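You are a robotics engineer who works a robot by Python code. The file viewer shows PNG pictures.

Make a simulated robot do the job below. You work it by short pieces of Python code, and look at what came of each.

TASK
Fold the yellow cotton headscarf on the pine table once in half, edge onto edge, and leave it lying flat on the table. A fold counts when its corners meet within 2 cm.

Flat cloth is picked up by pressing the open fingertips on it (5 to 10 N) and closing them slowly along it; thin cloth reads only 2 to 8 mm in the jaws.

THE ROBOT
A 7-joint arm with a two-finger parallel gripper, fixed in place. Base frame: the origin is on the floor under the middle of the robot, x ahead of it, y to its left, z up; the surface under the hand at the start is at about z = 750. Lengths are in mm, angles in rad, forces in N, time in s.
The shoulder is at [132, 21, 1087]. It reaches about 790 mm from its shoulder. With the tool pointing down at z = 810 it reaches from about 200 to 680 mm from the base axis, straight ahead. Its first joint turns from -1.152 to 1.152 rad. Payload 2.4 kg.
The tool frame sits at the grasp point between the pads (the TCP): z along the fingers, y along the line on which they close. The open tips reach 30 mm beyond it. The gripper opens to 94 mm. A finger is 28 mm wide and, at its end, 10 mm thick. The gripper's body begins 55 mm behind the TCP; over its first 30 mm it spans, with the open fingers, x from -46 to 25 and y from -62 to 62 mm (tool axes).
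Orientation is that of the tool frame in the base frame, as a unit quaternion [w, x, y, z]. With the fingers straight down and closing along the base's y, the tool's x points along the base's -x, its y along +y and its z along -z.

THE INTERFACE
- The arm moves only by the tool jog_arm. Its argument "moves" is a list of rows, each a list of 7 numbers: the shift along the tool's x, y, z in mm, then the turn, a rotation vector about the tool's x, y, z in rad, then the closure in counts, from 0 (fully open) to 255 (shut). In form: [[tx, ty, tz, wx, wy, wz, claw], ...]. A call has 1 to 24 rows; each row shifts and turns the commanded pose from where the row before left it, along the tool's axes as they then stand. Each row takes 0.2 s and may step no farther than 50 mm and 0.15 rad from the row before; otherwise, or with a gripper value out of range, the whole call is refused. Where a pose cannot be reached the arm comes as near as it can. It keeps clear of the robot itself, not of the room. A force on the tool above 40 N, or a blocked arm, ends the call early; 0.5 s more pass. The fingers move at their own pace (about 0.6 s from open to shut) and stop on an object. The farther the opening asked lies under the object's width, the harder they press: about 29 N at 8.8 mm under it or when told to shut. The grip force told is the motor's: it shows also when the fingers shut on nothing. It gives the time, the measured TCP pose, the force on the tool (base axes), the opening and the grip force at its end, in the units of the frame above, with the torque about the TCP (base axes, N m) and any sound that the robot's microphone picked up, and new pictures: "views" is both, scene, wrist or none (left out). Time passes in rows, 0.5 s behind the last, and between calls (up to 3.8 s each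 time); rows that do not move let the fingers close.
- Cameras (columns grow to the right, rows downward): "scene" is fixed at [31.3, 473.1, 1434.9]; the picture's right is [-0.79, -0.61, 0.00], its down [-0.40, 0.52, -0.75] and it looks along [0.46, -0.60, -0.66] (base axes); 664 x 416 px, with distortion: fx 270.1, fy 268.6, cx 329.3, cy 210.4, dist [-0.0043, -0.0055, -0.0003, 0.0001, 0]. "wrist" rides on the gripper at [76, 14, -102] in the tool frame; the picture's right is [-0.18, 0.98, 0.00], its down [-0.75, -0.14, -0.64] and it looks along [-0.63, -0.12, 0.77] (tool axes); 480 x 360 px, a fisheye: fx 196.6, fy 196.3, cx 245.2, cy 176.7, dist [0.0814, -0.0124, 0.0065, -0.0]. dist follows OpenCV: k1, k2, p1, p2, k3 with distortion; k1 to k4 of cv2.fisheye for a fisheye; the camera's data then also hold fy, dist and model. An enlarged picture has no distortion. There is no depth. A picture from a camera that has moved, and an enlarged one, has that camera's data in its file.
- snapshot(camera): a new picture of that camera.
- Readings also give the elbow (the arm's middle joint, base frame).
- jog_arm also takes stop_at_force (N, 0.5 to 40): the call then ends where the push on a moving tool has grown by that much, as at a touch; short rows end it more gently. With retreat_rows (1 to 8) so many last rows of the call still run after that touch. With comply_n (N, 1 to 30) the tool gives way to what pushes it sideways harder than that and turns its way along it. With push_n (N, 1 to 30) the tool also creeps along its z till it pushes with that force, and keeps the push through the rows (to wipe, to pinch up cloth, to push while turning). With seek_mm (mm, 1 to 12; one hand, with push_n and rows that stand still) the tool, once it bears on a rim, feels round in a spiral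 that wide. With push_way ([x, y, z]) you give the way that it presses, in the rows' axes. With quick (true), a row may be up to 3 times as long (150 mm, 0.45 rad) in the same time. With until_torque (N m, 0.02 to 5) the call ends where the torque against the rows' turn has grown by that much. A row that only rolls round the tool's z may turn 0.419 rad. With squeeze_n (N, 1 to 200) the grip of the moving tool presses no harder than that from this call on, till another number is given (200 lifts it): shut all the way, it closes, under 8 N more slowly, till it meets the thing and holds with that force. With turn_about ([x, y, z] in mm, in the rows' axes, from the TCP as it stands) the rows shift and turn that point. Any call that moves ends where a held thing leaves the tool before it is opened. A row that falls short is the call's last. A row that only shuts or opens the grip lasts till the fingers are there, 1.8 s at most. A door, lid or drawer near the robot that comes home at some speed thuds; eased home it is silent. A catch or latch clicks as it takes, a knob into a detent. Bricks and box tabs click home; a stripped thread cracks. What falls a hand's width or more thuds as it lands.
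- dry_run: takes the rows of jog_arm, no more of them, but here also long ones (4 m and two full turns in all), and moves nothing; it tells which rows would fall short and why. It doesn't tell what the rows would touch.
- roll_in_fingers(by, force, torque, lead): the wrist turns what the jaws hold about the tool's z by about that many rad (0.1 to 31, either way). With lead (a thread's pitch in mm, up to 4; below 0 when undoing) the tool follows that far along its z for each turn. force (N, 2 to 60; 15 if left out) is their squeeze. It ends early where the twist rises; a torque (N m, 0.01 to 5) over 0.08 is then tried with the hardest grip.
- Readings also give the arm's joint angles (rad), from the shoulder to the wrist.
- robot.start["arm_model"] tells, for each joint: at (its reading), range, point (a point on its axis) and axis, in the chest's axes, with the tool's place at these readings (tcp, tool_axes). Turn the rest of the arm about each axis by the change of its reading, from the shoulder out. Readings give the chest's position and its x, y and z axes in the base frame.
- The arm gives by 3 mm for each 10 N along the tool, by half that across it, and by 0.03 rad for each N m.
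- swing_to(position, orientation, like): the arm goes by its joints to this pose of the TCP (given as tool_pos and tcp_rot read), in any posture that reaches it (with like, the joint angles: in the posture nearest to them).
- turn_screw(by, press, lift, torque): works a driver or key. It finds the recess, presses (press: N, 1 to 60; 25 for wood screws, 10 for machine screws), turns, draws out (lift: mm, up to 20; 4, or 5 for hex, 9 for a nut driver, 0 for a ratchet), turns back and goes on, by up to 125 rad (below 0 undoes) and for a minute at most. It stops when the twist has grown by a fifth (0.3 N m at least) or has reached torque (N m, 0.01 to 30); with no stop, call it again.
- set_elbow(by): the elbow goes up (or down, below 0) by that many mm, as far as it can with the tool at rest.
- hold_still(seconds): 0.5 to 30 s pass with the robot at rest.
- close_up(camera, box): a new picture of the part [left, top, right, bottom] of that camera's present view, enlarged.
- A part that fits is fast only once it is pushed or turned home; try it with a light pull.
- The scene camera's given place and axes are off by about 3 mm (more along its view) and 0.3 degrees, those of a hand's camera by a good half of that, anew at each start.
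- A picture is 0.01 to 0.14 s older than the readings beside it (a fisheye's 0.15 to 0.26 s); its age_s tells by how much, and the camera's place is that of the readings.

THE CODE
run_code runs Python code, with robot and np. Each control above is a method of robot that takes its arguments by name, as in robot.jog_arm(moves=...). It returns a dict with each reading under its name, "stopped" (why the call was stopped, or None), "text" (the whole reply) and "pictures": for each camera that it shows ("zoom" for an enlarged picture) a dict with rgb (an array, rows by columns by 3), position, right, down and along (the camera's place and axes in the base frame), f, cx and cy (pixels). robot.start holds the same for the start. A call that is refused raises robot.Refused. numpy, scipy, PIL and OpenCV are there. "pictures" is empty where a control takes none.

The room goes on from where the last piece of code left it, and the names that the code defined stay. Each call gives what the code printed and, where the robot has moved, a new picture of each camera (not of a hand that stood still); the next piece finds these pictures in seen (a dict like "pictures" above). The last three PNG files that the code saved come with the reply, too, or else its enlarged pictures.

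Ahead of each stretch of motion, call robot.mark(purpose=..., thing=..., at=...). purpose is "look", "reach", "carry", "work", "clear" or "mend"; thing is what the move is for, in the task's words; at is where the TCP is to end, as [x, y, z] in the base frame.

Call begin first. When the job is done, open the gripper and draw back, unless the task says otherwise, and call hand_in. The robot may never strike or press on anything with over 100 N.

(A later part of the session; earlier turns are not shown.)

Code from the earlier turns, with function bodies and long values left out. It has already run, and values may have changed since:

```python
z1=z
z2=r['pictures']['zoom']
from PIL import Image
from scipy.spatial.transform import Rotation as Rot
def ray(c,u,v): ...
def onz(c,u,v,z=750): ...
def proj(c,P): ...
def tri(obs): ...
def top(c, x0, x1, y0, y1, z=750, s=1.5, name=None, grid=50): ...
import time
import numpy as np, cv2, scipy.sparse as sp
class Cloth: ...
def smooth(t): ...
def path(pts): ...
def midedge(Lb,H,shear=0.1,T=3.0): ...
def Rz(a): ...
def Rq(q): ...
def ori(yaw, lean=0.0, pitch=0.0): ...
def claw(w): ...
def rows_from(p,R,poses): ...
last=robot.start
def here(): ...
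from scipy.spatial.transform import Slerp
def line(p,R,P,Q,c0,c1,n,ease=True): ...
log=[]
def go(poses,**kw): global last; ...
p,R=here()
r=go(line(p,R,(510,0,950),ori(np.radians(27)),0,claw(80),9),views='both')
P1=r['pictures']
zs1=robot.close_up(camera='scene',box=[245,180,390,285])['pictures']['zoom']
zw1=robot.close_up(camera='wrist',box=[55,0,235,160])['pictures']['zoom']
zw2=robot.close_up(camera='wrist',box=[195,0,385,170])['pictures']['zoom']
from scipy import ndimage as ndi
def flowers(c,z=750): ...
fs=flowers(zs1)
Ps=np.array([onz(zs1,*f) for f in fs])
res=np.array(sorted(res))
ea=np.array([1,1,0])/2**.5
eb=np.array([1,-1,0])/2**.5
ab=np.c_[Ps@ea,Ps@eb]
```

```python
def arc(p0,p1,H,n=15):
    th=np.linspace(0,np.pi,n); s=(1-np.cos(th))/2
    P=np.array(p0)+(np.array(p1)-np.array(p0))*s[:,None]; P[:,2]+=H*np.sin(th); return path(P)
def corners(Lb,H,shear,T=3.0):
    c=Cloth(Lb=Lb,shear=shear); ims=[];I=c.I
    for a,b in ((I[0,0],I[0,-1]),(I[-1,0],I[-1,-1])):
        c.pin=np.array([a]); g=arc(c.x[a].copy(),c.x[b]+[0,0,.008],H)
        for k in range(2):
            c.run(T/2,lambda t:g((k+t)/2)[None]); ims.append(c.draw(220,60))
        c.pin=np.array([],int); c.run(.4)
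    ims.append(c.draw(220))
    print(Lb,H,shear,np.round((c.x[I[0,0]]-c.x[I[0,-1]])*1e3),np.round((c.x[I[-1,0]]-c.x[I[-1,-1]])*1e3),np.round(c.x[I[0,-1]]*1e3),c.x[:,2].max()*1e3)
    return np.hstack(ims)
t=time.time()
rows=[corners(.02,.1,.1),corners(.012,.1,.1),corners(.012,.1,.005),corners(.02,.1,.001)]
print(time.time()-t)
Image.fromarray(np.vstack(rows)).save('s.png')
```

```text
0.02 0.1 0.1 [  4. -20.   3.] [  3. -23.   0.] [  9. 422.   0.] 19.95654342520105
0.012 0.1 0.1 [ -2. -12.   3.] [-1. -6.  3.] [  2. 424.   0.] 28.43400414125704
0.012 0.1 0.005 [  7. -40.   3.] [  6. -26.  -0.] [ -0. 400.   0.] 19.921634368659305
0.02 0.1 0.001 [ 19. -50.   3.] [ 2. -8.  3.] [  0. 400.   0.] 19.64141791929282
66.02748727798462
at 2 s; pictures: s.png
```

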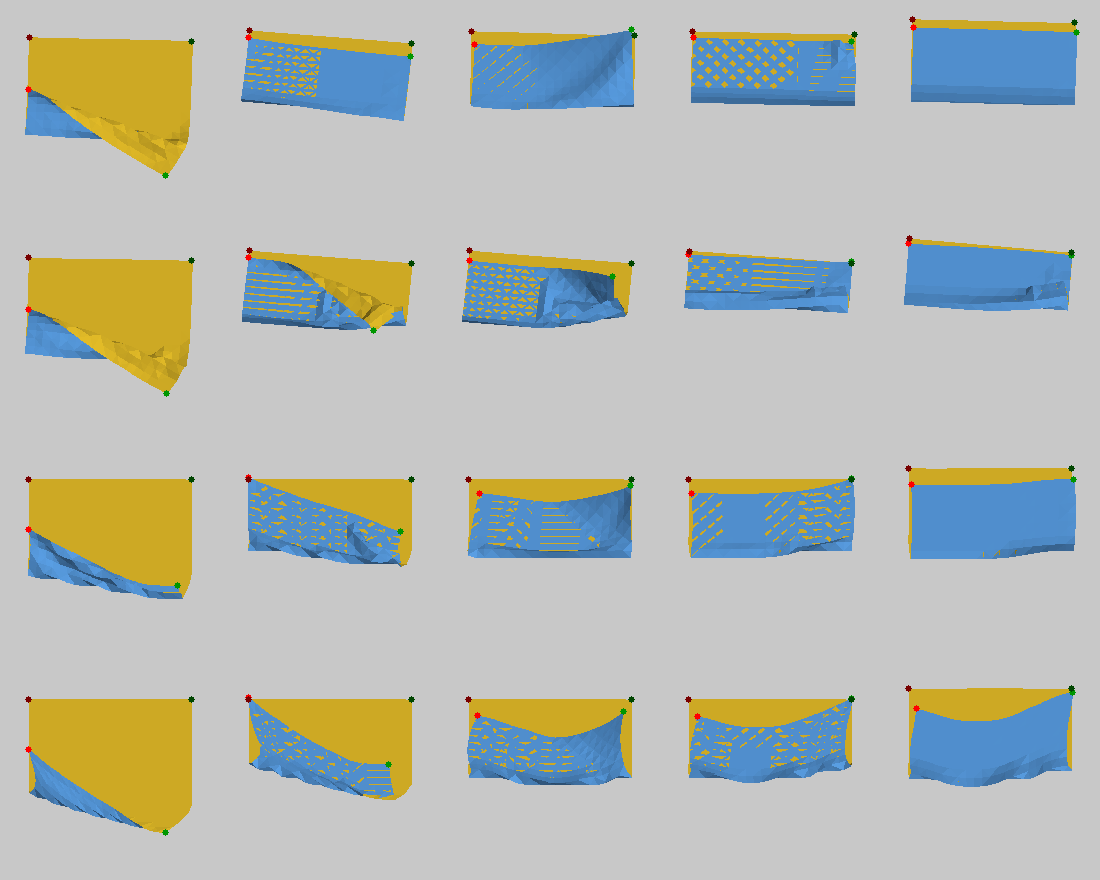

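```python
def full(Lb,H,shear,lean=.8,endv=.385,T=3.0,mu=.6,muc=.5):
    c=Cloth(Lb=Lb,shear=shear,mu=mu,muc=muc); ims=[];I=c.I
    cols=[9,10,11]
    c.x[I[:,1],2]+=.001;c.x[I[:,2],2]+=.001
    c.pin=np.r_[I[cols,0],I[cols,3]]; x0=c.x[c.pin].copy()
    def f(t):
        x=x0.copy(); x[:3,1]+=.054*t; return x
    def ex(s):
        for j in (1,2):
            q=I[cols,j]; lo=s.x[I[10,0],1]; hi=s.x[I[10,3],1]
            s.x[q,1]=np.clip(s.x[q,1],lo-.002,hi+.002)
    c.extra=ex; c.v[I[:,1],2]=.3;c.v[I[:,2],2]=.3
    c.run(.8,f); c.extra=None; ims.append(c.draw(180,50))
    c.pin=np.r_[I[cols,0],I[cols,1],I[cols,2],I[cols,3]]
    tip=np.array([.2,.057,0]); rel=c.x[c.pin]-tip
    g=path([tip,tip+[0,.015,.45*H],tip+[0,.06,.85*H],tip+[0,.13,H],[.2,endv-.12,.85*H],[.2,endv-.08,.55*H],[.2,endv-.057,.015]])
    def f2(t):
        a=-lean*smooth(min(1,t/.55)); ca,sa=np.cos(a),np.sin(a)
        return g(t)+rel@np.array([[1,0,0],[0,ca,sa],[0,-sa,ca]])
    for k in range(4):
        c.run(T/4,lambda t:f2((k+t)/4)); ims.append(c.draw(180,50))
    held=np.round((c.x[I[0,0]]-c.x[I[0,-1]])*1e3)
    c.pin=np.array([],int); c.run(.5); ims.append(c.draw(180))
    print(Lb,H,shear,'held',held,'rel',np.round((c.x[I[0,0]]-c.x[I[0,-1]])*1e3),'mid',np.round((c.x[I[10,0]]-c.x[I[10,-1]])*1e3),np.round(c.x[I[0,-1]]*1e3),round(c.x[:,2].max()*1e3))
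    return np.hstack(ims)
t=time.time()
rows=[full(.02,.06,.1),full(.012,.06,.1),full(.012,.1,.1),full(.012,.045,.005),full(.012,.08,.005),full(.008,.06,.02)]
print(time.time()-t)
Image.fromarray(np.vstack(rows)).save('s.png')
print(robot.snapshot(camera='wrist')['text'])
```

```text
0.02 0.06 0.1 held [  7. -36.  21.] rel [  7. -11.  16.] mid [ -0. -60.  23.] [ -0. 401.   0.] 23
0.012 0.06 0.1 held [  9. -88.   6.] rel [  1. -88.   9.] mid [  0. -88.   6.] [ -0. 401.   0.] 15
0.012 0.1 0.1 held [ 14. -42.   6.] rel [  5. -41.   6.] mid [  1. -62.  21.] [ -0. 400.   0.] 23
0.012 0.045 0.005 held [  22. -125.    9.] rel [  11. -118.   12.] mid [   0. -105.    6.] [  0. 399.   0.] 25
0.012 0.08 0.005 held [  67. -190.    6.] rel [  43. -174.    6.] mid [  1. -96.   6.] [  0. 399.   0.] 25
0.008 0.06 0.02 held [  5. -95.   9.] rel [  5. -94.   9.] mid [ -1. -93.   6.] [ -0. 402.   0.] 24
68.39895439147949
taken
at 2 s; pictures: s.png
```

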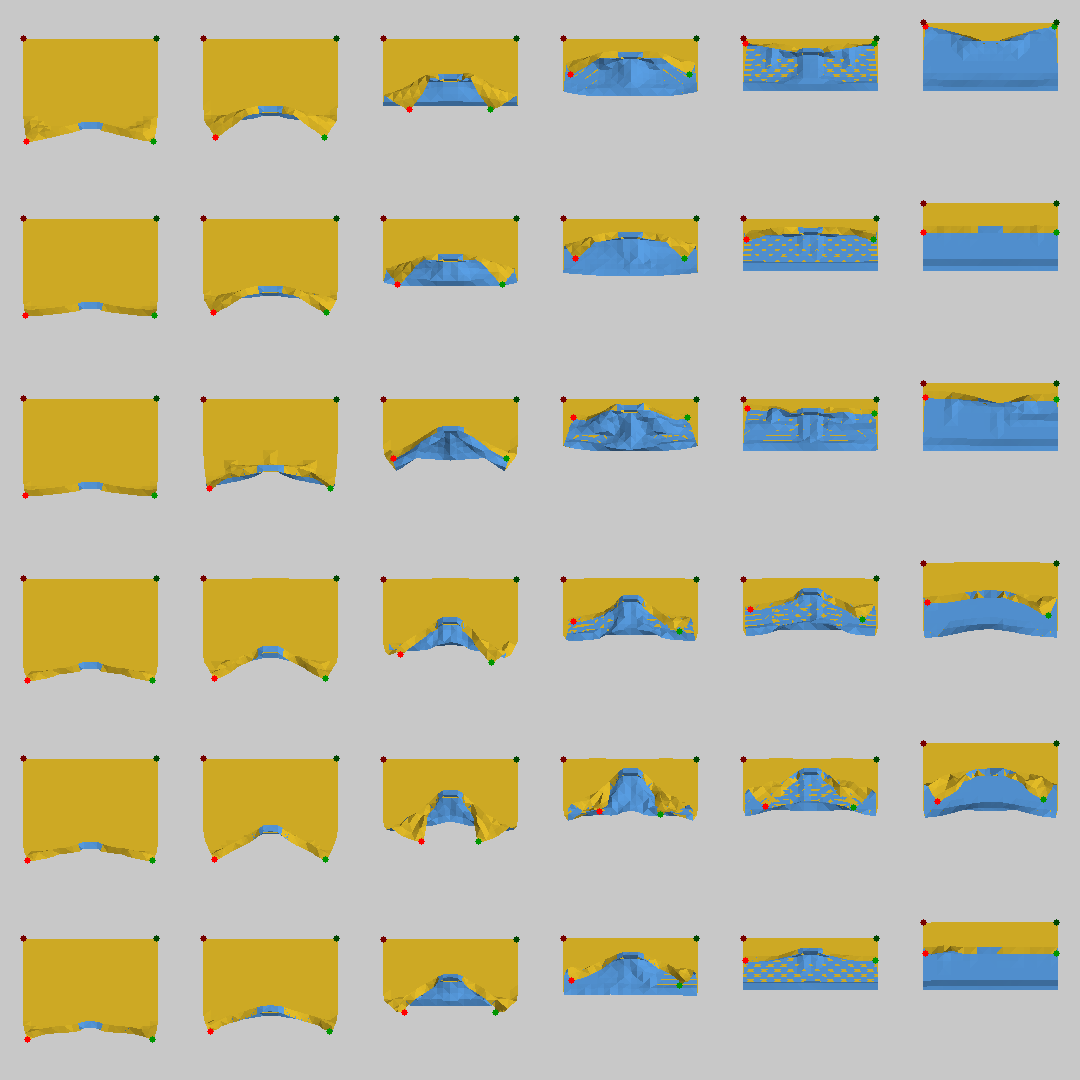

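```python
q1=robot.close_up(camera='wrist',box=[290,20,380,140])['pictures']['zoom']
q2=robot.close_up(camera='wrist',box=[215,100,335,190])['pictures']['zoom']
q3=robot.close_up(camera='scene',box=[270,310,410,400])['pictures']['zoom']
```

```text
at 2 s; pictures: 017_zoom.png, 018_zoom.png, 019_zoom.png
```

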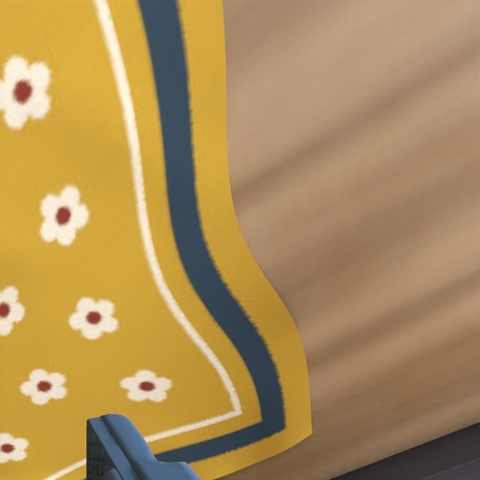

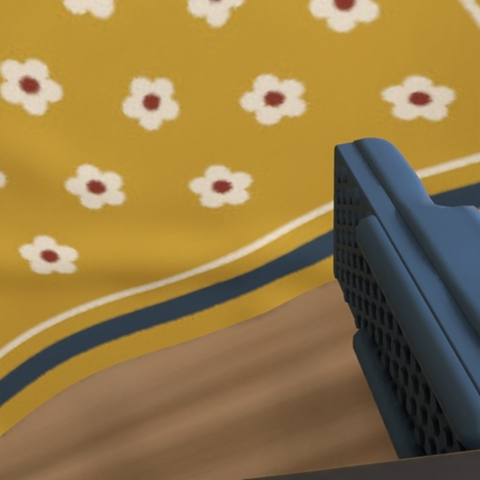

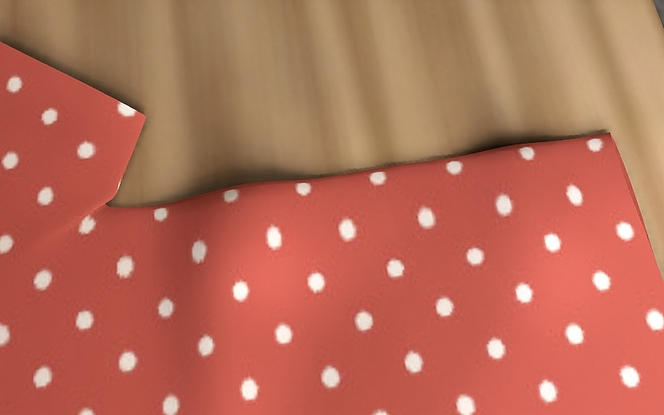

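```python
from scipy.interpolate import PchipInterpolator
YAW=np.radians(46)
robot.mark(purpose='reach',thing='yellow cotton headscarf',at=[631,-178,783])
p,R=here()
tgt=np.array([630,-177,818.]); n=8; poses=[]
sl=Slerp([0,1],Rot.from_matrix([R,ori(YAW)]))
for k in range(1,n+1):
    t=k/n; s=0.5*t+0.5*t*t*(3-2*t); sh=1-(1-s)**1.35
    P=p+(tgt-p)*[sh,sh,s]
    poses.append((P,sl(sh).as_matrix(),38+(125-38)*min(1,k/5)))
t0=time.time()
r=go(poses,views='both'); print(time.time()-t0)
P2=r['pictures']
top(P2['wrist'],500,760,-320,-60,z=755,s=3,name='a.png',grid=20)
```

```text
time: 4.6
tool_pos: [627.8, -177.1, 820.1]
tcp_rot: [-0.001, -0.39, 0.921, 0.0]
ft_force: [-0.4, 0.8, 0.5]
wrist_torque: [0.02, -0.01, 0.02]
grip_width: 47.9
grip_force: 0.1
joint angles: [0.433, -0.197, 1.356, 0.852, 0.0, 0.935, -1.037]
elbow: [406.6, -125.9, 1153.2]
joints allow a turn about the tool's z of: [4.189, -1.92]
chest position: [0.1, 0.2, 1120.3]
chest axes: [[1.0, 0.0, 0.0], [0.0, 1.0, 0.0], [0.0, 0.0, 1.0]]
2.544224739074707
at 5 s; pictures: scene, wrist, a.png
```

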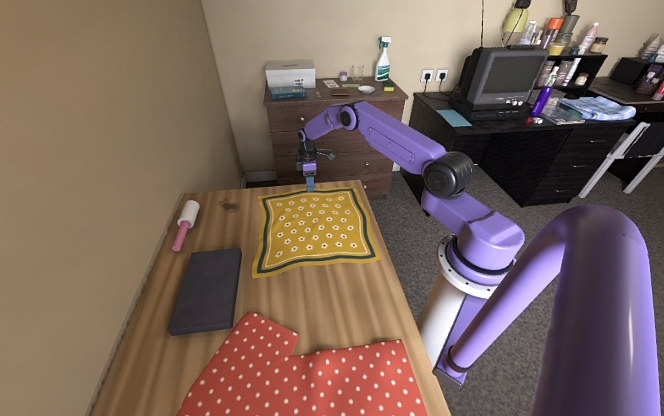

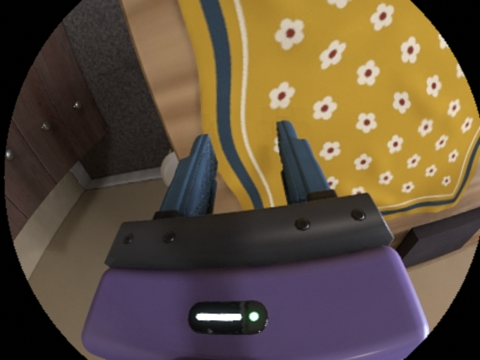

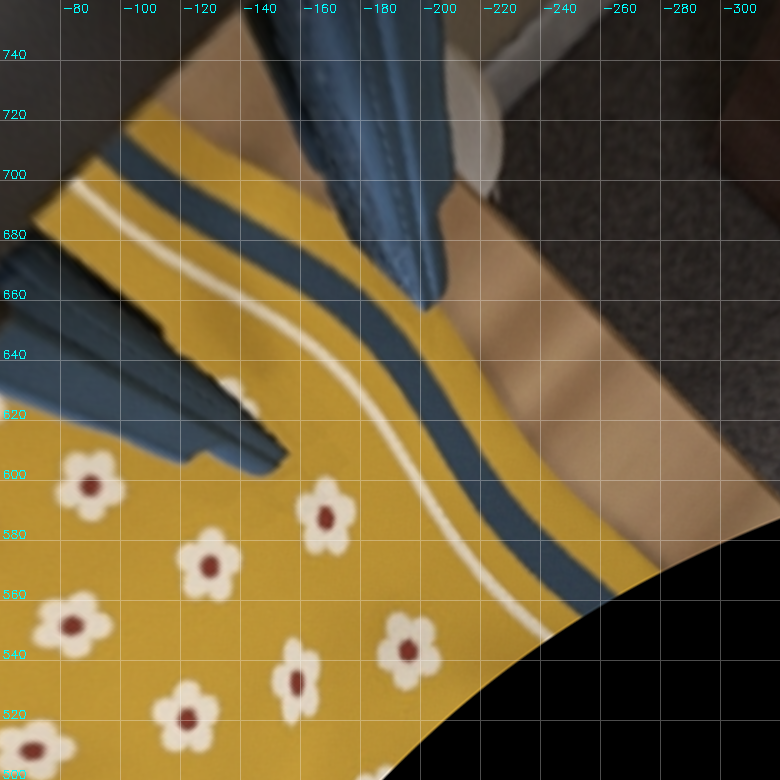

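```python
zw3=robot.close_up(camera='wrist',box=[240,0,440,200])['pictures']['zoom']
zw4=robot.close_up(camera='wrist',box=[160,40,320,200])['pictures']['zoom']
zs2=robot.close_up(camera='scene',box=[245,175,390,285])['pictures']['zoom']
print(zw3['position'],P2['wrist']['position'])
W1={}
for c in (zw1,zw2):
    for f in flowers(c):
        P=onz(c,*f); d=np.linalg.norm(Ps-P-[11,-7.5,0],axis=1); k=d.argmin()
        if d[k]<8: W1[k]=(c,*f)
W2={}
for f in flowers(zw3):
    P=onz(zw3,*f,z=753); d=np.linalg.norm((Ps-P)[:,:2]-[11,-7.5],axis=1); k=d.argmin()
    if d[k]<15: W2[k]=(zw3,*f)
for k in W2:
    if k in W1: print(k,*tri([W1[k],W2[k]]))
```

```text
[ 565.4 -221.9  922.2] [ 565.4 -221.9  922.2]
12 [ 437.7 -179.3  751.9] [0.8425460563717909, 0.8425460563717826]
18 [ 425.  -132.6  751.9] [0.4950920406073361, 0.49509204060741246]
0 [ 506.4 -233.4  751.1] [0.28101689894176873, 0.28101689894166526]
8 [ 489.4 -185.9  751.2] [0.461149649753194, 0.4611496497532837]
23 [425.4 -83.6 751.6] [0.5221241140570418, 0.5221241140570501]
13 [ 475.  -147.6  752. ] [0.4442022464594995, 0.44420224645951356]
28 [420.1 -37.5 751.6] [0.6122241176763572, 0.6122241176763321]
17 [ 470.9 -104.5  751.6] [0.6971012601436172, 0.6971012601436778]
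2 [ 542.1 -195.5  751.5] [0.6311106566188174, 0.6311106566189016]
35 [404.8  10.  751.6] [0.6311641022827222, 0.6311641022827208]
7 [ 531.4 -157.9  752.1] [0.6655853334403103, 0.6655853334403126]
22 [466.4 -51.6 751.8] [0.6079739441012543, 0.607973944101302]
11 [ 518.8 -120.4  751.7] [0.5687317632495253, 0.5687317632495842]
30 [451.9  -1.  751.8] [0.619528376759566, 0.6195283767595785]
19 [508.1 -67.9 751.9] [0.6898347458067363, 0.689834745806772]
1 [ 587.  -167.4  751.2] [0.8026513306960248, 0.8026513306959148]
36 [439.6  45.8 751.4] [0.5201040311922066, 0.5201040311921669]
6 [ 570.4 -128.   751.7] [0.892493073010916, 0.8924930730110489]
25 [497.7 -12.4 751.6] [0.6234313868300652, 0.6234313868299554]
14 [550.4 -81.2 751.7] [0.675129882662782, 0.6751298826628945]
31 [486.5  33.1 751.4] [0.6958995878340983, 0.6958995878341513]
20 [540.5 -27.1 751.4] [0.7353615163632303, 0.7353615163631819]
37 [476.2  81.4 751.1] [0.7133865552554702, 0.7133865552555023]
9 [597.8 -87.5 751.7] [0.9825513316415848, 0.9825513316418607]
26 [533.1  22.6 751.2] [0.6951766611887001, 0.6951766611886859]
15 [582.6 -41.8 752.1] [0.7465800455904513, 0.746580045590265]
32 [517.7  70.7 751.2] [0.6464837692087794, 0.6464837692087313]
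21 [575.8  10.5 752.3] [0.8568415307235019, 0.8568415307235103]
38 [500.8 129.2 750.6] [0.6708243596548669, 0.6708243596547944]
10 [629.  -50.  752.7] [0.4381093547894552, 0.43810935478943114]
27 [559.9  64.4 751.7] [0.7830701606594452, 0.7830701606593548]
at 5 s; pictures: 022_zoom.png, 023_zoom.png, 024_zoom.png
```

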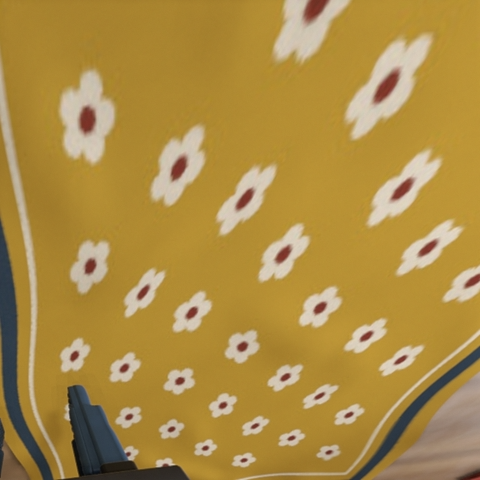

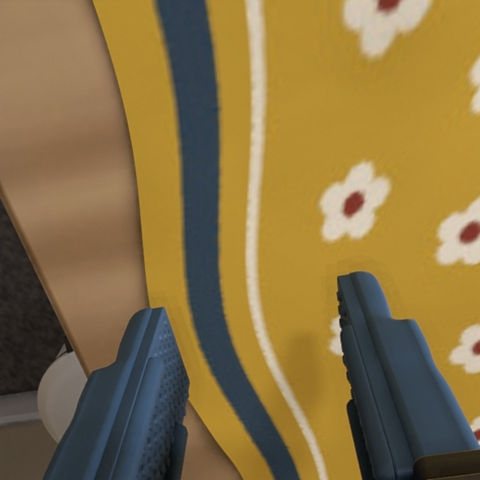

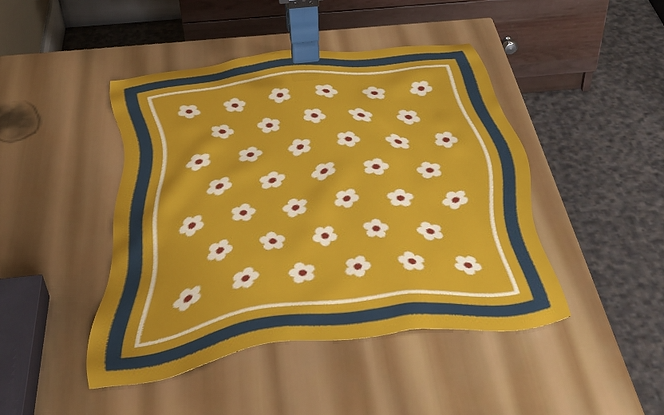

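```python
from scipy.optimize import least_squares
ks=[k for k in W2 if k in W1]; X=np.array([tri([W1[k],W2[k]])[0] for k in ks]); X[:,2]=751.6
def adj(c,q):
    c=dict(c); M=Rot.from_rotvec(q[3:]).as_matrix()
    c['position']=np.array(c['position'])+q[:3]
    for a in ('right','down','along'): c[a]=M@np.array(c[a])
    return c
def resid(q): return np.r_[((proj(adj(zs1,q),X)-fs[ks])/0.6).ravel(),q[:3]/4,q[3:]/0.006]
sol=least_squares(resid,np.zeros(6),x_scale=[1,1,1,.001,.001,.001]); QS=sol.x
print(QS[:3],np.degrees(QS[3:]).round(2).tolist(),np.abs(sol.fun[:-6]).max()*.6)
S=lambda c: adj(c,QS)
ZC=751.6
def topab(c,a0,a1,b0,b1,z=ZC,s=1.5,name=None,grid=50):
    # as seen from the scene camera's side: up = +b (far edge), left = +a
    c2=dict(c); M=np.array([eb,ea,[0,0,1.]])
    c2['position']=M@np.array(c['position'])
    for a in ('right','down','along'): c2[a]=M@np.array(c[a])
    return top(c2,b0,b1,a0,a1,z=z,s=s,name=name,grid=grid)
AB=lambda P: np.array([np.dot(P,ea),np.dot(P,eb)])
for nm,uv in dict(A=(570,317),B=(89,389),C=(109,81),D=(472,44)).items():
    P=onz(S(zs2),*uv,z=ZC); print(nm,P,AB(P))
for k in (1,3,35,36,38,0): print(k,AB(onz(S(zs1),*fs[k],z=ZC)))
print(AB(here()[0]))
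topab(S(zs2),70,570,150,660,s=1.8,name='a.png')
topab(zw4,250,390,520,650,s=5,name='b.png',grid=10)
```

```text
[-4.   9.2  8.2] [0.3, 0.27, -0.4] 0.890760274754399
A [224.3 -54.5 751.6] [120.1 197.1]
B [497.  242.8 751.6] [523.1 179.8]
C [786.7 -36.6 751.6] [530.4 582.2]
D [ 506.3 -334.5  751.6] [121.5 594.6]
1 [296.5 532.9]
3 [346.6 532.5]
35 [293.3 279.2]
36 [343.3 278.4]
38 [444.7 262.9]
0 [193.4 523. ]
[318.7 569.2]
at 5 s; pictures: a.png, b.png
```

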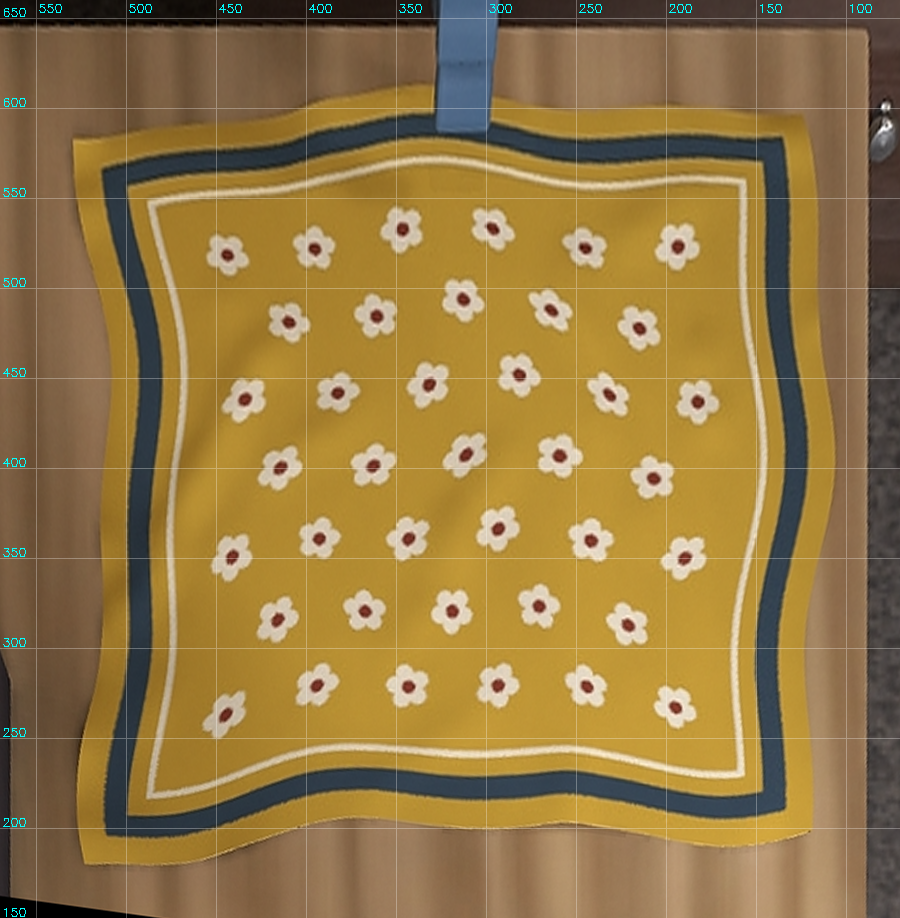

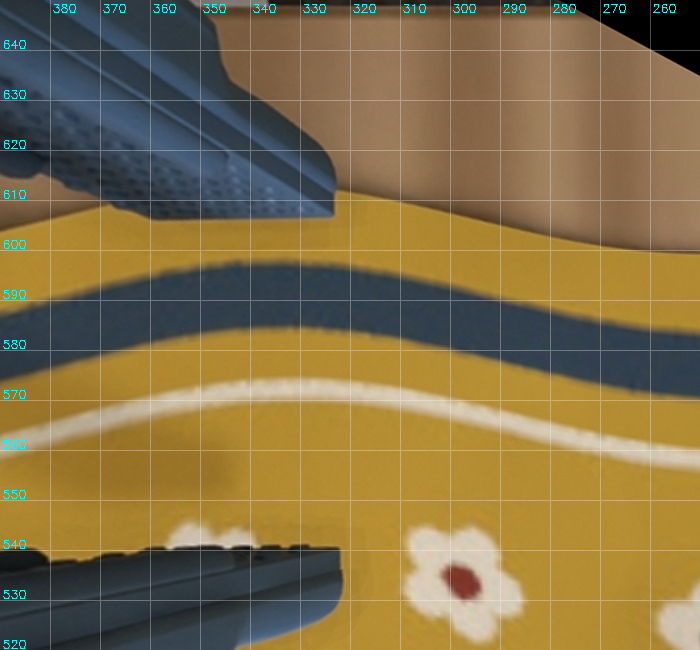

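```python
XY=lambda a,b,z: a*ea+b*eb+np.array([0,0,z])
cmd=[tgt.copy(),ori(YAW)]
def goc(poses,**kw):
    global last,cmd
    last=robot.jog_arm(moves=rows_from(cmd[0],cmd[1],poses),**kw); log.append(last)
    cmd=[np.array(poses[-1][0],float),poses[-1][1]]
    print('stopped:',last['stopped']); print(last['text']); print('cmd',cmd[0],'ab',AB(last['tool_pos'])); return last
G=XY(325,580,781.5)
robot.mark(purpose='reach',thing='yellow cotton headscarf',at=G.tolist())
a0,b0=AB(tgt)
poses=[(XY(a0+(325-a0)*s,b0+(580-b0)*s,z),ori(YAW),125) for s,z in [(.35,810),(.7,800),(.92,792),(1,787),(1,785),(1,783.5),(1,782),(1,780.5),(1,779),(1,777.5),(1,776)]]
r=goc(poses,stop_at_force=3,views='both')
q=robot.close_up(camera='wrist',box=[170,80,330,220])['pictures']['zoom']
```

```text
stopped: stopped in row 10: the force on the tool changed by as much as was asked; the commanded pose now lies on the row's line, as far along as the tool got
time: 7.7
tool_pos: [641.0, -180.9, 782.2]
tcp_rot: [-0.001, -0.39, 0.921, 0.0]
ft_force: [-0.7, -0.1, 0.3]
wrist_torque: [0.01, 0.0, 0.01]
grip_width: 47.9
grip_force: 0.0
joint angles: [0.389, -0.141, 1.539, 0.606, -0.002, 0.998, -1.047]
elbow: [409.2, -122.6, 1103.7]
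joints allow a turn about the tool's z of: [4.189, -1.92]
chest position: [0.1, 0.2, 1120.3]
chest axes: [[1.0, 0.0, 0.0], [0.0, 1.0, 0.0], [0.0, 0.0, 1.0]]
stopped in row 10: the force on the tool changed by as much as was asked; the commanded pose now lies on the row's line, as far along as the tool got
cmd [ 639.9 -180.3  776. ] ab [325.3 581.2]
at 8 s; pictures: scene, wrist, 026_zoom.png
```

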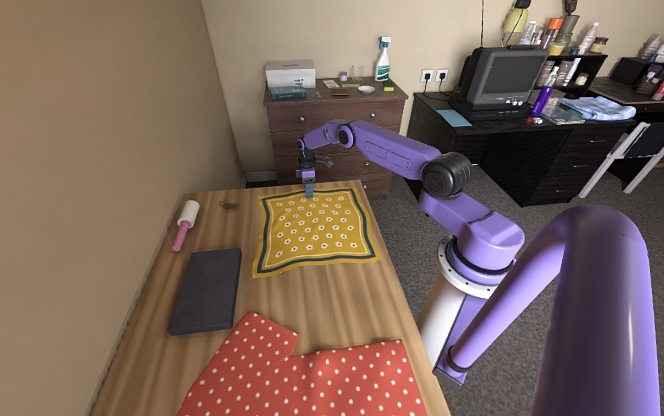

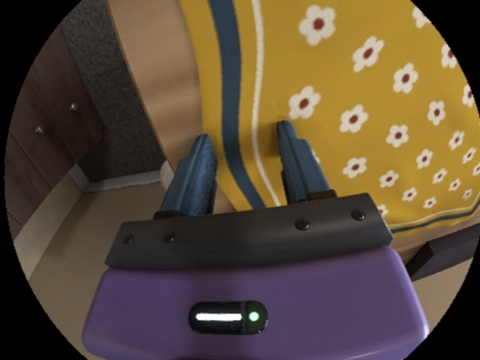

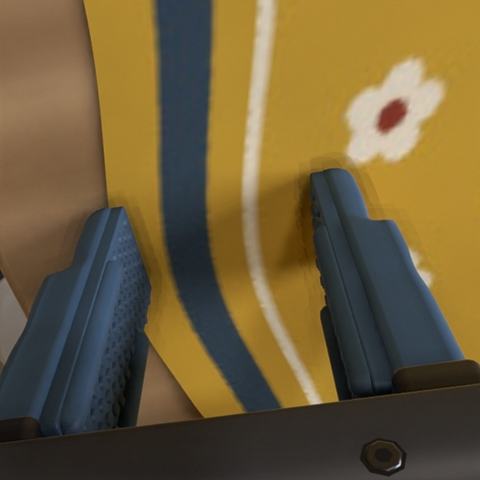

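```python
robot.mark(purpose='reach',thing='yellow cotton headscarf',at=XY(325,559,781).tolist())
mv=[[0,0,0,0,0,0,125]]*3
for k in range(1,14):
    mv.append([0,0 if k==1 else 1.85,0,0,0,0,min(255,125+130*k/12)])
mv+=[[0,0,0,0,0,0,255]]*2
t0=time.time()
last=robot.jog_arm(moves=mv,push_n=7,views='both'); log.append(last); print(last['text'],time.time()-t0, AB(last['tool_pos']))
q=robot.close_up(camera='wrist',box=[150,20,350,220])['pictures']['zoom']
zs3=robot.close_up(camera='scene',box=[245,175,390,285])['pictures']['zoom']
```

```text
time: 11.9
tool_pos: [624.8, -165.8, 781.2]
tcp_rot: [0.002, -0.389, 0.921, 0.0]
ft_force: [-0.9, -1.5, 8.9]
mean force: [1.18, -0.85, 6.32]
wrist_torque: [-0.1, 0.03, 0.01]
grip_width: 2.2
grip_force: 3.8
joint angles: [0.417, -0.197, 1.429, 0.853, 0.002, 0.855, -1.021]
elbow: [408.2, -114.2, 1131.3]
joints allow a turn about the tool's z of: [4.189, -2.094]
chest position: [-0.1, 0.2, 1120.3]
chest axes: [[1.0, 0.0, 0.0002], [0.0, 1.0, 0.0], [-0.0002, 0.0, 1.0]] 8.886036157608032 [324.6 559. ]
at 12 s; pictures: scene, wrist, 029_zoom.png, 030_zoom.png
```

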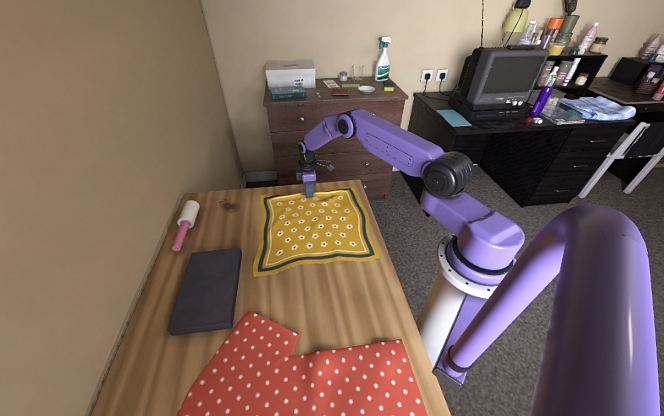

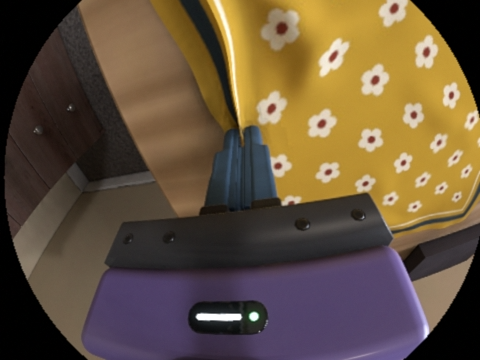

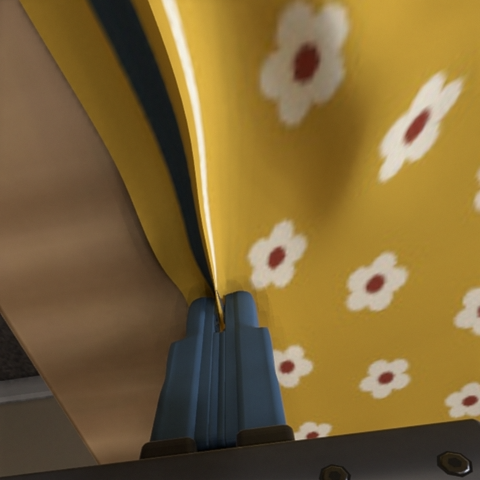

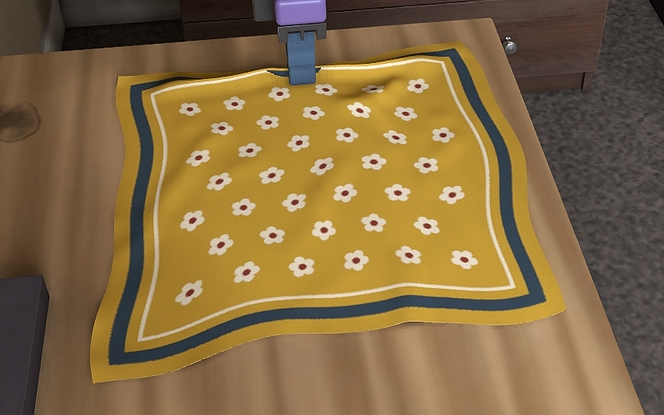

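```python
topab(S(zs3),70,570,150,660,s=1.8,name='a.png')
q=robot.close_up(camera='scene',box=[255,180,365,215])['pictures']['zoom']
Image.fromarray(q['rgb']).save('b.png')
q=robot.close_up(camera='wrist',box=[120,0,330,160])['pictures']['zoom']
Image.fromarray(q['rgb']).save('c.png')
f3=flowers(zs3); P3=np.array([AB(onz(S(zs3),*f,z=ZC)) for f in f3]); P0=np.array([AB(onz(S(zs1),*f,z=ZC)) for f in fs])
for p_ in P3:
    k=np.linalg.norm(P0-p_,axis=1).argmin(); print(k,P0[k],p_-P0[k])
```

```text
0 [193.4 523. ] [3.  4.3]
1 [296.5 532.9] [-0.4  1.7]
3 [346.6 532.5] [-0.   2.6]
4 [397.2 521.4] [-1.8  3. ]
5 [444.1 518. ] [-1.2  3.7]
7 [264.  487.8] [0.4 7.3]
6 [312.7 493.5] [0.7 5.1]
8 [214.9 477.5] [1.8 5.6]
9 [361.  484.5] [0.6 4.5]
10 [409.9 480.9] [0.3 5.3]
11 [281.6 451.5] [0.9 6.6]
12 [182.6 436.6] [1.8 7.6]
13 [231.4 440.7] [1.6 6.6]
14 [331.7 446.4] [0.6 6.4]
15 [382.4 441.8] [0.3 6.1]
16 [434.2 438.1] [-0.  6.]
17 [259.3 406.7] [1.1 7.1]
18 [207.2 394.2] [1.6 7.5]
19 [311.2 407.2] [0.5 7.4]
20 [362.8 401.3] [-0.   6.8]
21 [414.4 400. ] [-0.1  6.5]
22 [293.3 366.3] [0.9 7.2]
23 [241.7 359.6] [1.7 7.5]
24 [189.9 350.1] [1.8 7.1]
25 [343.3 360.9] [-0.   6.9]
26 [392.9 360.6] [-0.7  7.1]
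27 [441.2 350.7] [-1.   6.6]
28 [270.8 323.2] [0.9 7.3]
29 [221.1 312.6] [1.9 7.2]
30 [319.  320.4] [0.1 7.4]
31 [367.4 320.6] [-0.7  6.8]
32 [416.  315.6] [-1.   6.8]
33 [244.  278.4] [1.6 7.8]
35 [293.3 279.2] [0.8 7.2]
34 [194.9 267.1] [1.8 6.8]
36 [343.3 278.4] [-0.6  7.2]
37 [394.2 279.1] [-1.1  6.8]
38 [444.7 262.9] [-1.7  6.3]
at 12 s; pictures: a.png, b.png, c.png
```

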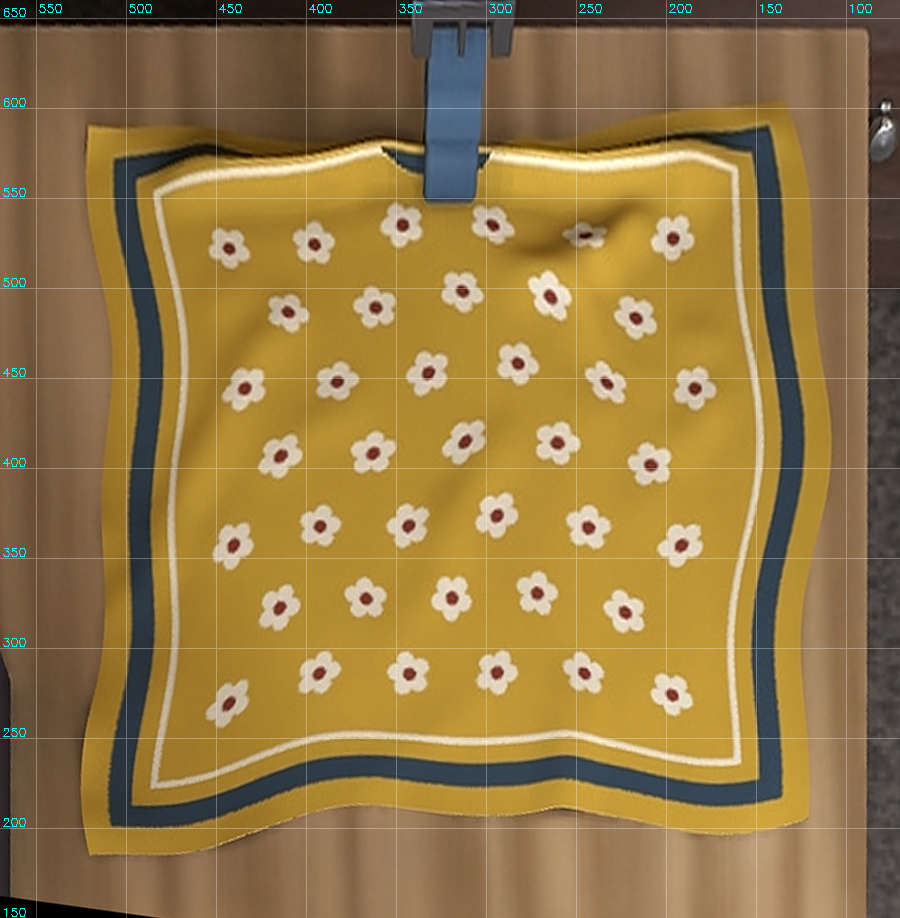

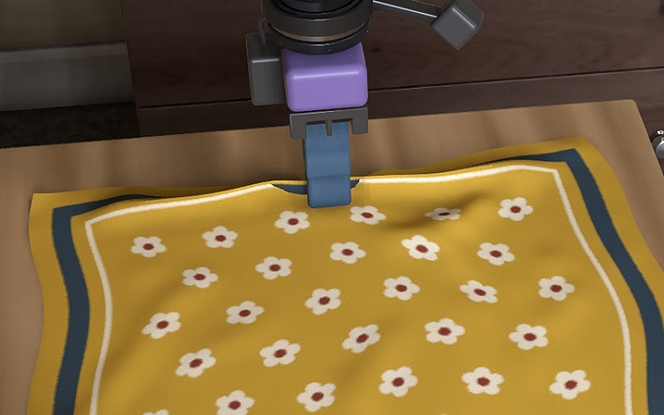

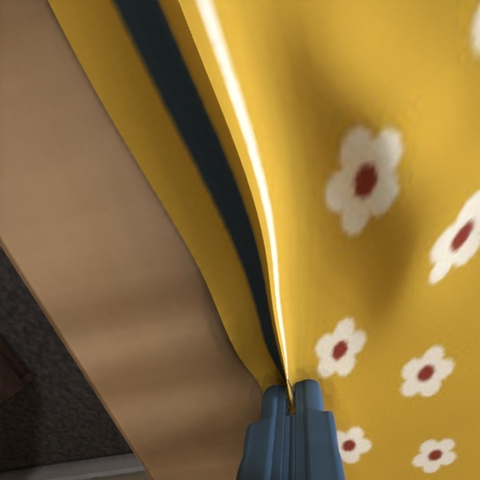

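```python
def full2(Lb,H,lean=.8,endv=.372,T=3.0,shear=.2,mu=.6,muc=.5,pts=None):
    c=Cloth(n=27,Lb=Lb,shear=shear,mu=mu,muc=muc); ims=[];I=c.I
    cols=[12,13,14];m=13;h=c.h
    c.x[I[:,1],2]+=.001;c.x[I[:,2],2]+=.001
    c.pin=np.r_[I[cols,0],I[cols,3]]; x0=c.x[c.pin].copy()
    def f(t):
        x=x0.copy(); x[:3,1]+=(3*h-.005)*t; return x
    def ex(s):
        for j in (1,2):
            q=I[cols,j]; lo=s.x[I[m,0],1]; hi=s.x[I[m,3],1]
            s.x[q,1]=np.clip(s.x[q,1],lo-.002,hi+.002)
    c.extra=ex; c.v[I[:,1],2]=.3;c.v[I[:,2],2]=.3
    c.run(.6,f); c.extra=None; ims.append(c.draw(180,45))
    c.pin=np.r_[I[cols,0],I[cols,1],I[cols,2],I[cols,3]]
    tip=np.array([.2,3*h-.0025,0]); rel=c.x[c.pin]-tip
    e=np.array([.2,endv,.012])
    g=arc(tip,e,H) if pts is None else path([tip]+[[.2,v,z] for v,z in pts]+[e])
    def f2(t):
        a=-lean*smooth(min(1,t/.55)); ca,sa=np.cos(a),np.sin(a)
        return g(t)+rel@np.array([[1,0,0],[0,ca,sa],[0,-sa,ca]])
    for k in range(4):
        c.run(T/4,lambda t:f2((k+t)/4)); ims.append(c.draw(180,45))
    held=np.round((c.x[I[0,0]]-c.x[I[0,-1]])*1e3)
    c.pin=np.array([],int); c.run(.5); ims.append(c.draw(180))
    print(Lb,H,'held',held,'rel',np.round((c.x[I[0,0]]-c.x[I[0,-1]])*1e3),'mid',np.round((c.x[I[m,0]]-c.x[I[m,-1]])*1e3),np.round(c.x[I[0,-1]]*1e3),round(c.x[:,2].max()*1e3))
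    return np.hstack(ims)
t=time.time()
rows=[full2(Lb,H) for Lb in (.012,.02) for H in (.07,.11,.15)]
print(time.time()-t)
Image.fromarray(np.vstack(rows)).save('s.png')
```

```text
0.012 0.07 held [  8. -72.   7.] rel [  5. -69.   6.] mid [ -0. -38.   6.] [  0. 400.   0.] 21
0.012 0.11 held [  8. -69.   6.] rel [  3. -63.   6.] mid [ -0. -32.   7.] [  0. 400.   0.] 21
0.012 0.15 held [  6. -60.   9.] rel [  3. -51.   9.] mid [  0. -36.   6.] [ -0. 399.   0.] 18
0.02 0.07 held [  9. -70.   6.] rel [  3. -70.   6.] mid [ -0. -39.   6.] [ -0. 401.   0.] 22
0.02 0.11 held [  8. -67.   6.] rel [  3. -63.   6.] mid [ -0. -31.   6.] [  0. 400.   0.] 22
0.02 0.15 held [ 14. -79.   6.] rel [  3. -63.   6.] mid [  0. -31.   6.] [  0. 401.   0.] 22
83.54849410057068
at 12 s; pictures: s.png
```

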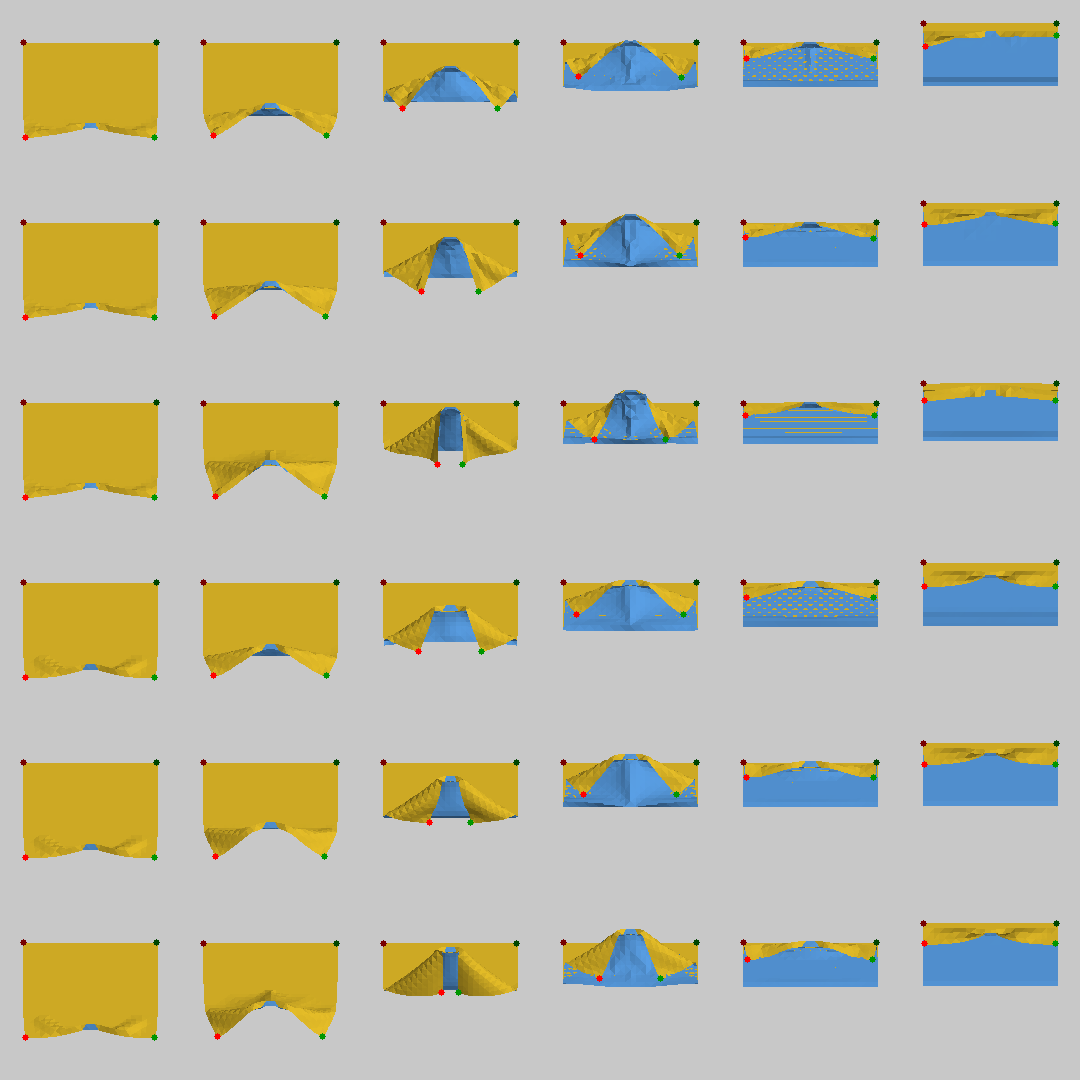

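```python
from scipy.interpolate import RBFInterpolator
# material (u along a, v from the gripped edge) -> measured (a,b)
rowsIdx=[[0,2,1,3,4,5],[8,7,6,9,10],[12,13,11,14,15,16],[18,17,19,20,21],[24,23,22,25,26,27],[29,28,30,31,32],[34,33,35,36,37,38]]
UV=[];XYm=[]
for j,rw in enumerate(rowsIdx):
    for i,k in enumerate(rw):
        if k==4: continue
        UV.append((200+(i-(len(rw)-1)/2)*50.2,200+(j-3)*42.5)); XYm.append(P0[k])
for uv,ab_ in [((0,0),(121.5,594.6)),((400,0),(530.4,582.2)),((0,400),(120.1,197.1)),((400,400),(523.1,179.8)),((200,0),(327,612)),((130,0),(255,599)),((300,0),(428,595)),((70,0),(192,601)),((200,400),(320,200)),((70,400),(185,189)),((130,400),(250,203)),((255,400),(375,206)),((340,400),(462,181)),((0,200),(106,400)),((0,300),(123,293)),((0,90),(117,505)),((400,200),(511,395)),((400,120),(508,470)),((400,300),(515,290))]:
    UV.append(uv);XYm.append(ab_)
UV=np.array(UV,float);XYm=np.array(XYm,float)
warp=RBFInterpolator(UV,np.c_[XYm[:,0]-126,600-XYm[:,1]]-UV,smoothing=50)
def mk(n,Lb,ang,shear=.2,mu=.6,muc=.5):
    c=Cloth(n=n,Lb=Lb,shear=shear,mu=mu,muc=muc)
    c.x[:,:2]+=warp(c.uv*1e3)/1e3; c.l0=np.linalg.norm(c.D@c.x,axis=1)
    c.hook=None
    I=c.I; H_=np.vstack([np.c_[I[:-2].ravel(),I[1:-1].ravel(),I[2:].ravel()],np.c_[I[:,:-2].ravel(),I[:,1:-1].ravel(),I[:,2:].ravel()]])
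    m=len(H_);r_=np.arange(m)
    E1=sp.csr_matrix((np.r_[np.ones(m),-np.ones(m)],(np.r_[r_,r_],np.r_[H_[:,1],H_[:,0]])),shape=(m,n*n))
    E2=sp.csr_matrix((np.r_[np.ones(m),-np.ones(m)],(np.r_[r_,r_],np.r_[H_[:,2],H_[:,1]])),shape=(m,n*n))
    E1t,E2t=E1.T.tocsr(),E2.T.tocsr(); kk=9.81*Lb**3/c.h**3
    st={'f':0}
    def ex(s):
        if ang:
            if s.step%4==1:
                a=E1@s.x;b=E2@s.x;a/=np.linalg.norm(a,axis=1)[:,None];b/=np.linalg.norm(b,axis=1)[:,None]
                cs=np.clip((a*b).sum(1),-.9999,.9999);th=np.arccos(cs);w=kk*(th/np.sin(th)-1)
                st['f']=E1t@(w[:,None]*(b-cs[:,None]*a))+E2t@(w[:,None]*(a-cs[:,None]*b))
            s.v+=st['f']*s.dt
        if s.hook: s.hook(s)
    c.extra=ex
    return c
def pinch(c):
    I=c.I;n=c.n;m=n//2;cols=[m-1,m,m+1]
    for j,dz in ((1,.001),(2,.002),(3,.001)): c.x[I[:,j],2]+=dz
    c.pin=np.r_[I[cols,0],I[cols,4]]; x0=c.x[c.pin].copy(); x1=x0.copy(); yc=x0[4,1]; x1[:3,1]=yc-.004;x1[3:,1]=yc
    def hk(s):
        for j in (1,2,3):
            q=I[cols,j]; s.x[q,1]=np.clip(s.x[q,1],s.x[I[m,0],1],s.x[I[m,4],1])
    c.hook=hk; c.v[I[cols,2],2]=.5
    c.run(.8,lambda t:x0+(x1-x0)*t); c.run(.2,lambda t:x1); c.hook=None
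    c.pin=I[cols,:5].ravel(); tip=c.x[I[m,4]]*[1,1,0]-[0,.002,0]
    return tip,c.x[c.pin]-tip
def full3(Lb,H,ang,lean=.8,endv=.39,T=3.0,pts=None,**kw):
    c=mk(27,Lb,ang,**kw);I=c.I;m=13;tip,rel=pinch(c);ims=[c.draw(180,45)]
    e=np.array([tip[0]-.008,endv,.012])
    g=arc(tip,e,H) if pts is None else path([tip]+[[.2,v,z] for v,z in pts]+[e])
    def f2(t):
        a=-lean*smooth(min(1,t/.55)); ca,sa=np.cos(a),np.sin(a)
        return g(t)+rel@np.array([[1,0,0],[0,ca,sa],[0,-sa,ca]])
    for k in range(4):
        c.run(T/4,lambda t:f2((k+t)/4)); ims.append(c.draw(180,45))
    held=np.round((c.x[I[0,0]]-c.x[I[0,-1]])*1e3),np.round((c.x[I[-1,0]]-c.x[I[-1,-1]])*1e3)
    c.pin=np.array([],int); c.run(.5); ims.append(c.draw(180))
    print(Lb,H,ang,'held',*held,'rel',np.round((c.x[I[0,0]]-c.x[I[0,-1]])*1e3),np.round((c.x[I[-1,0]]-c.x[I[-1,-1]])*1e3),'mid',np.round((c.x[I[m,0]]-c.x[I[m,-1]])*1e3),np.round(c.x[I[0,-1]]*1e3),round(c.x[:,2].max()*1e3))
    return np.hstack(ims)
t=time.time()
rows=[full3(Lb,H,ang) for Lb,ang in ((.012,1),(.018,1),(.018,0)) for H in (.07,.12)]
print(time.time()-t)
Image.fromarray(np.vstack(rows)).save('s.png')
```

```text
0.012 0.07 1 held [ 13. -72.   6.] [-23. -83.   6.] rel [ -6. -25.   5.] [-11. -71.   5.] mid [-11. -37.  14.] [ -6. 403.   0.] 24
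0.012 0.12 1 held [28. 10.  5.] [-56. -25.  71.] rel [25.  1.  6.] [-39.  -7.   6.] mid [ 5. -8. 42.] [ -6. 403.   0.] 48
0.018 0.07 1 held [-1. 21. 27.] [-17.  31.  -0.] rel [-14.  27.   0.] [-8. 27. -0.] mid [-10.  62.   0.] [ -6. 403.   0.] 19
0.018 0.12 1 held [15. 49. -0.] [-50.  59.   2.] rel [10. 48.  0.] [-44.  57.   0.] mid [-1. -9. 30.] [ -6. 403.   0.] 55
0.018 0.07 0 held [ 16. -82.   6.] [-15. -75.   3.] rel [ -0. -61.   6.] [ -9. -71.   5.] mid [ -1. -12.  17.] [ -6. 403.   0.] 31
0.018 0.12 0 held [  5. -57.   6.] [-40. -32.   4.] rel [ -4. -63.   5.] [-34. -35.   5.] mid [-10.   0.  32.] [ -6. 403.   0.] 49
93.4746642112732
at 12 s; pictures: s.png
```

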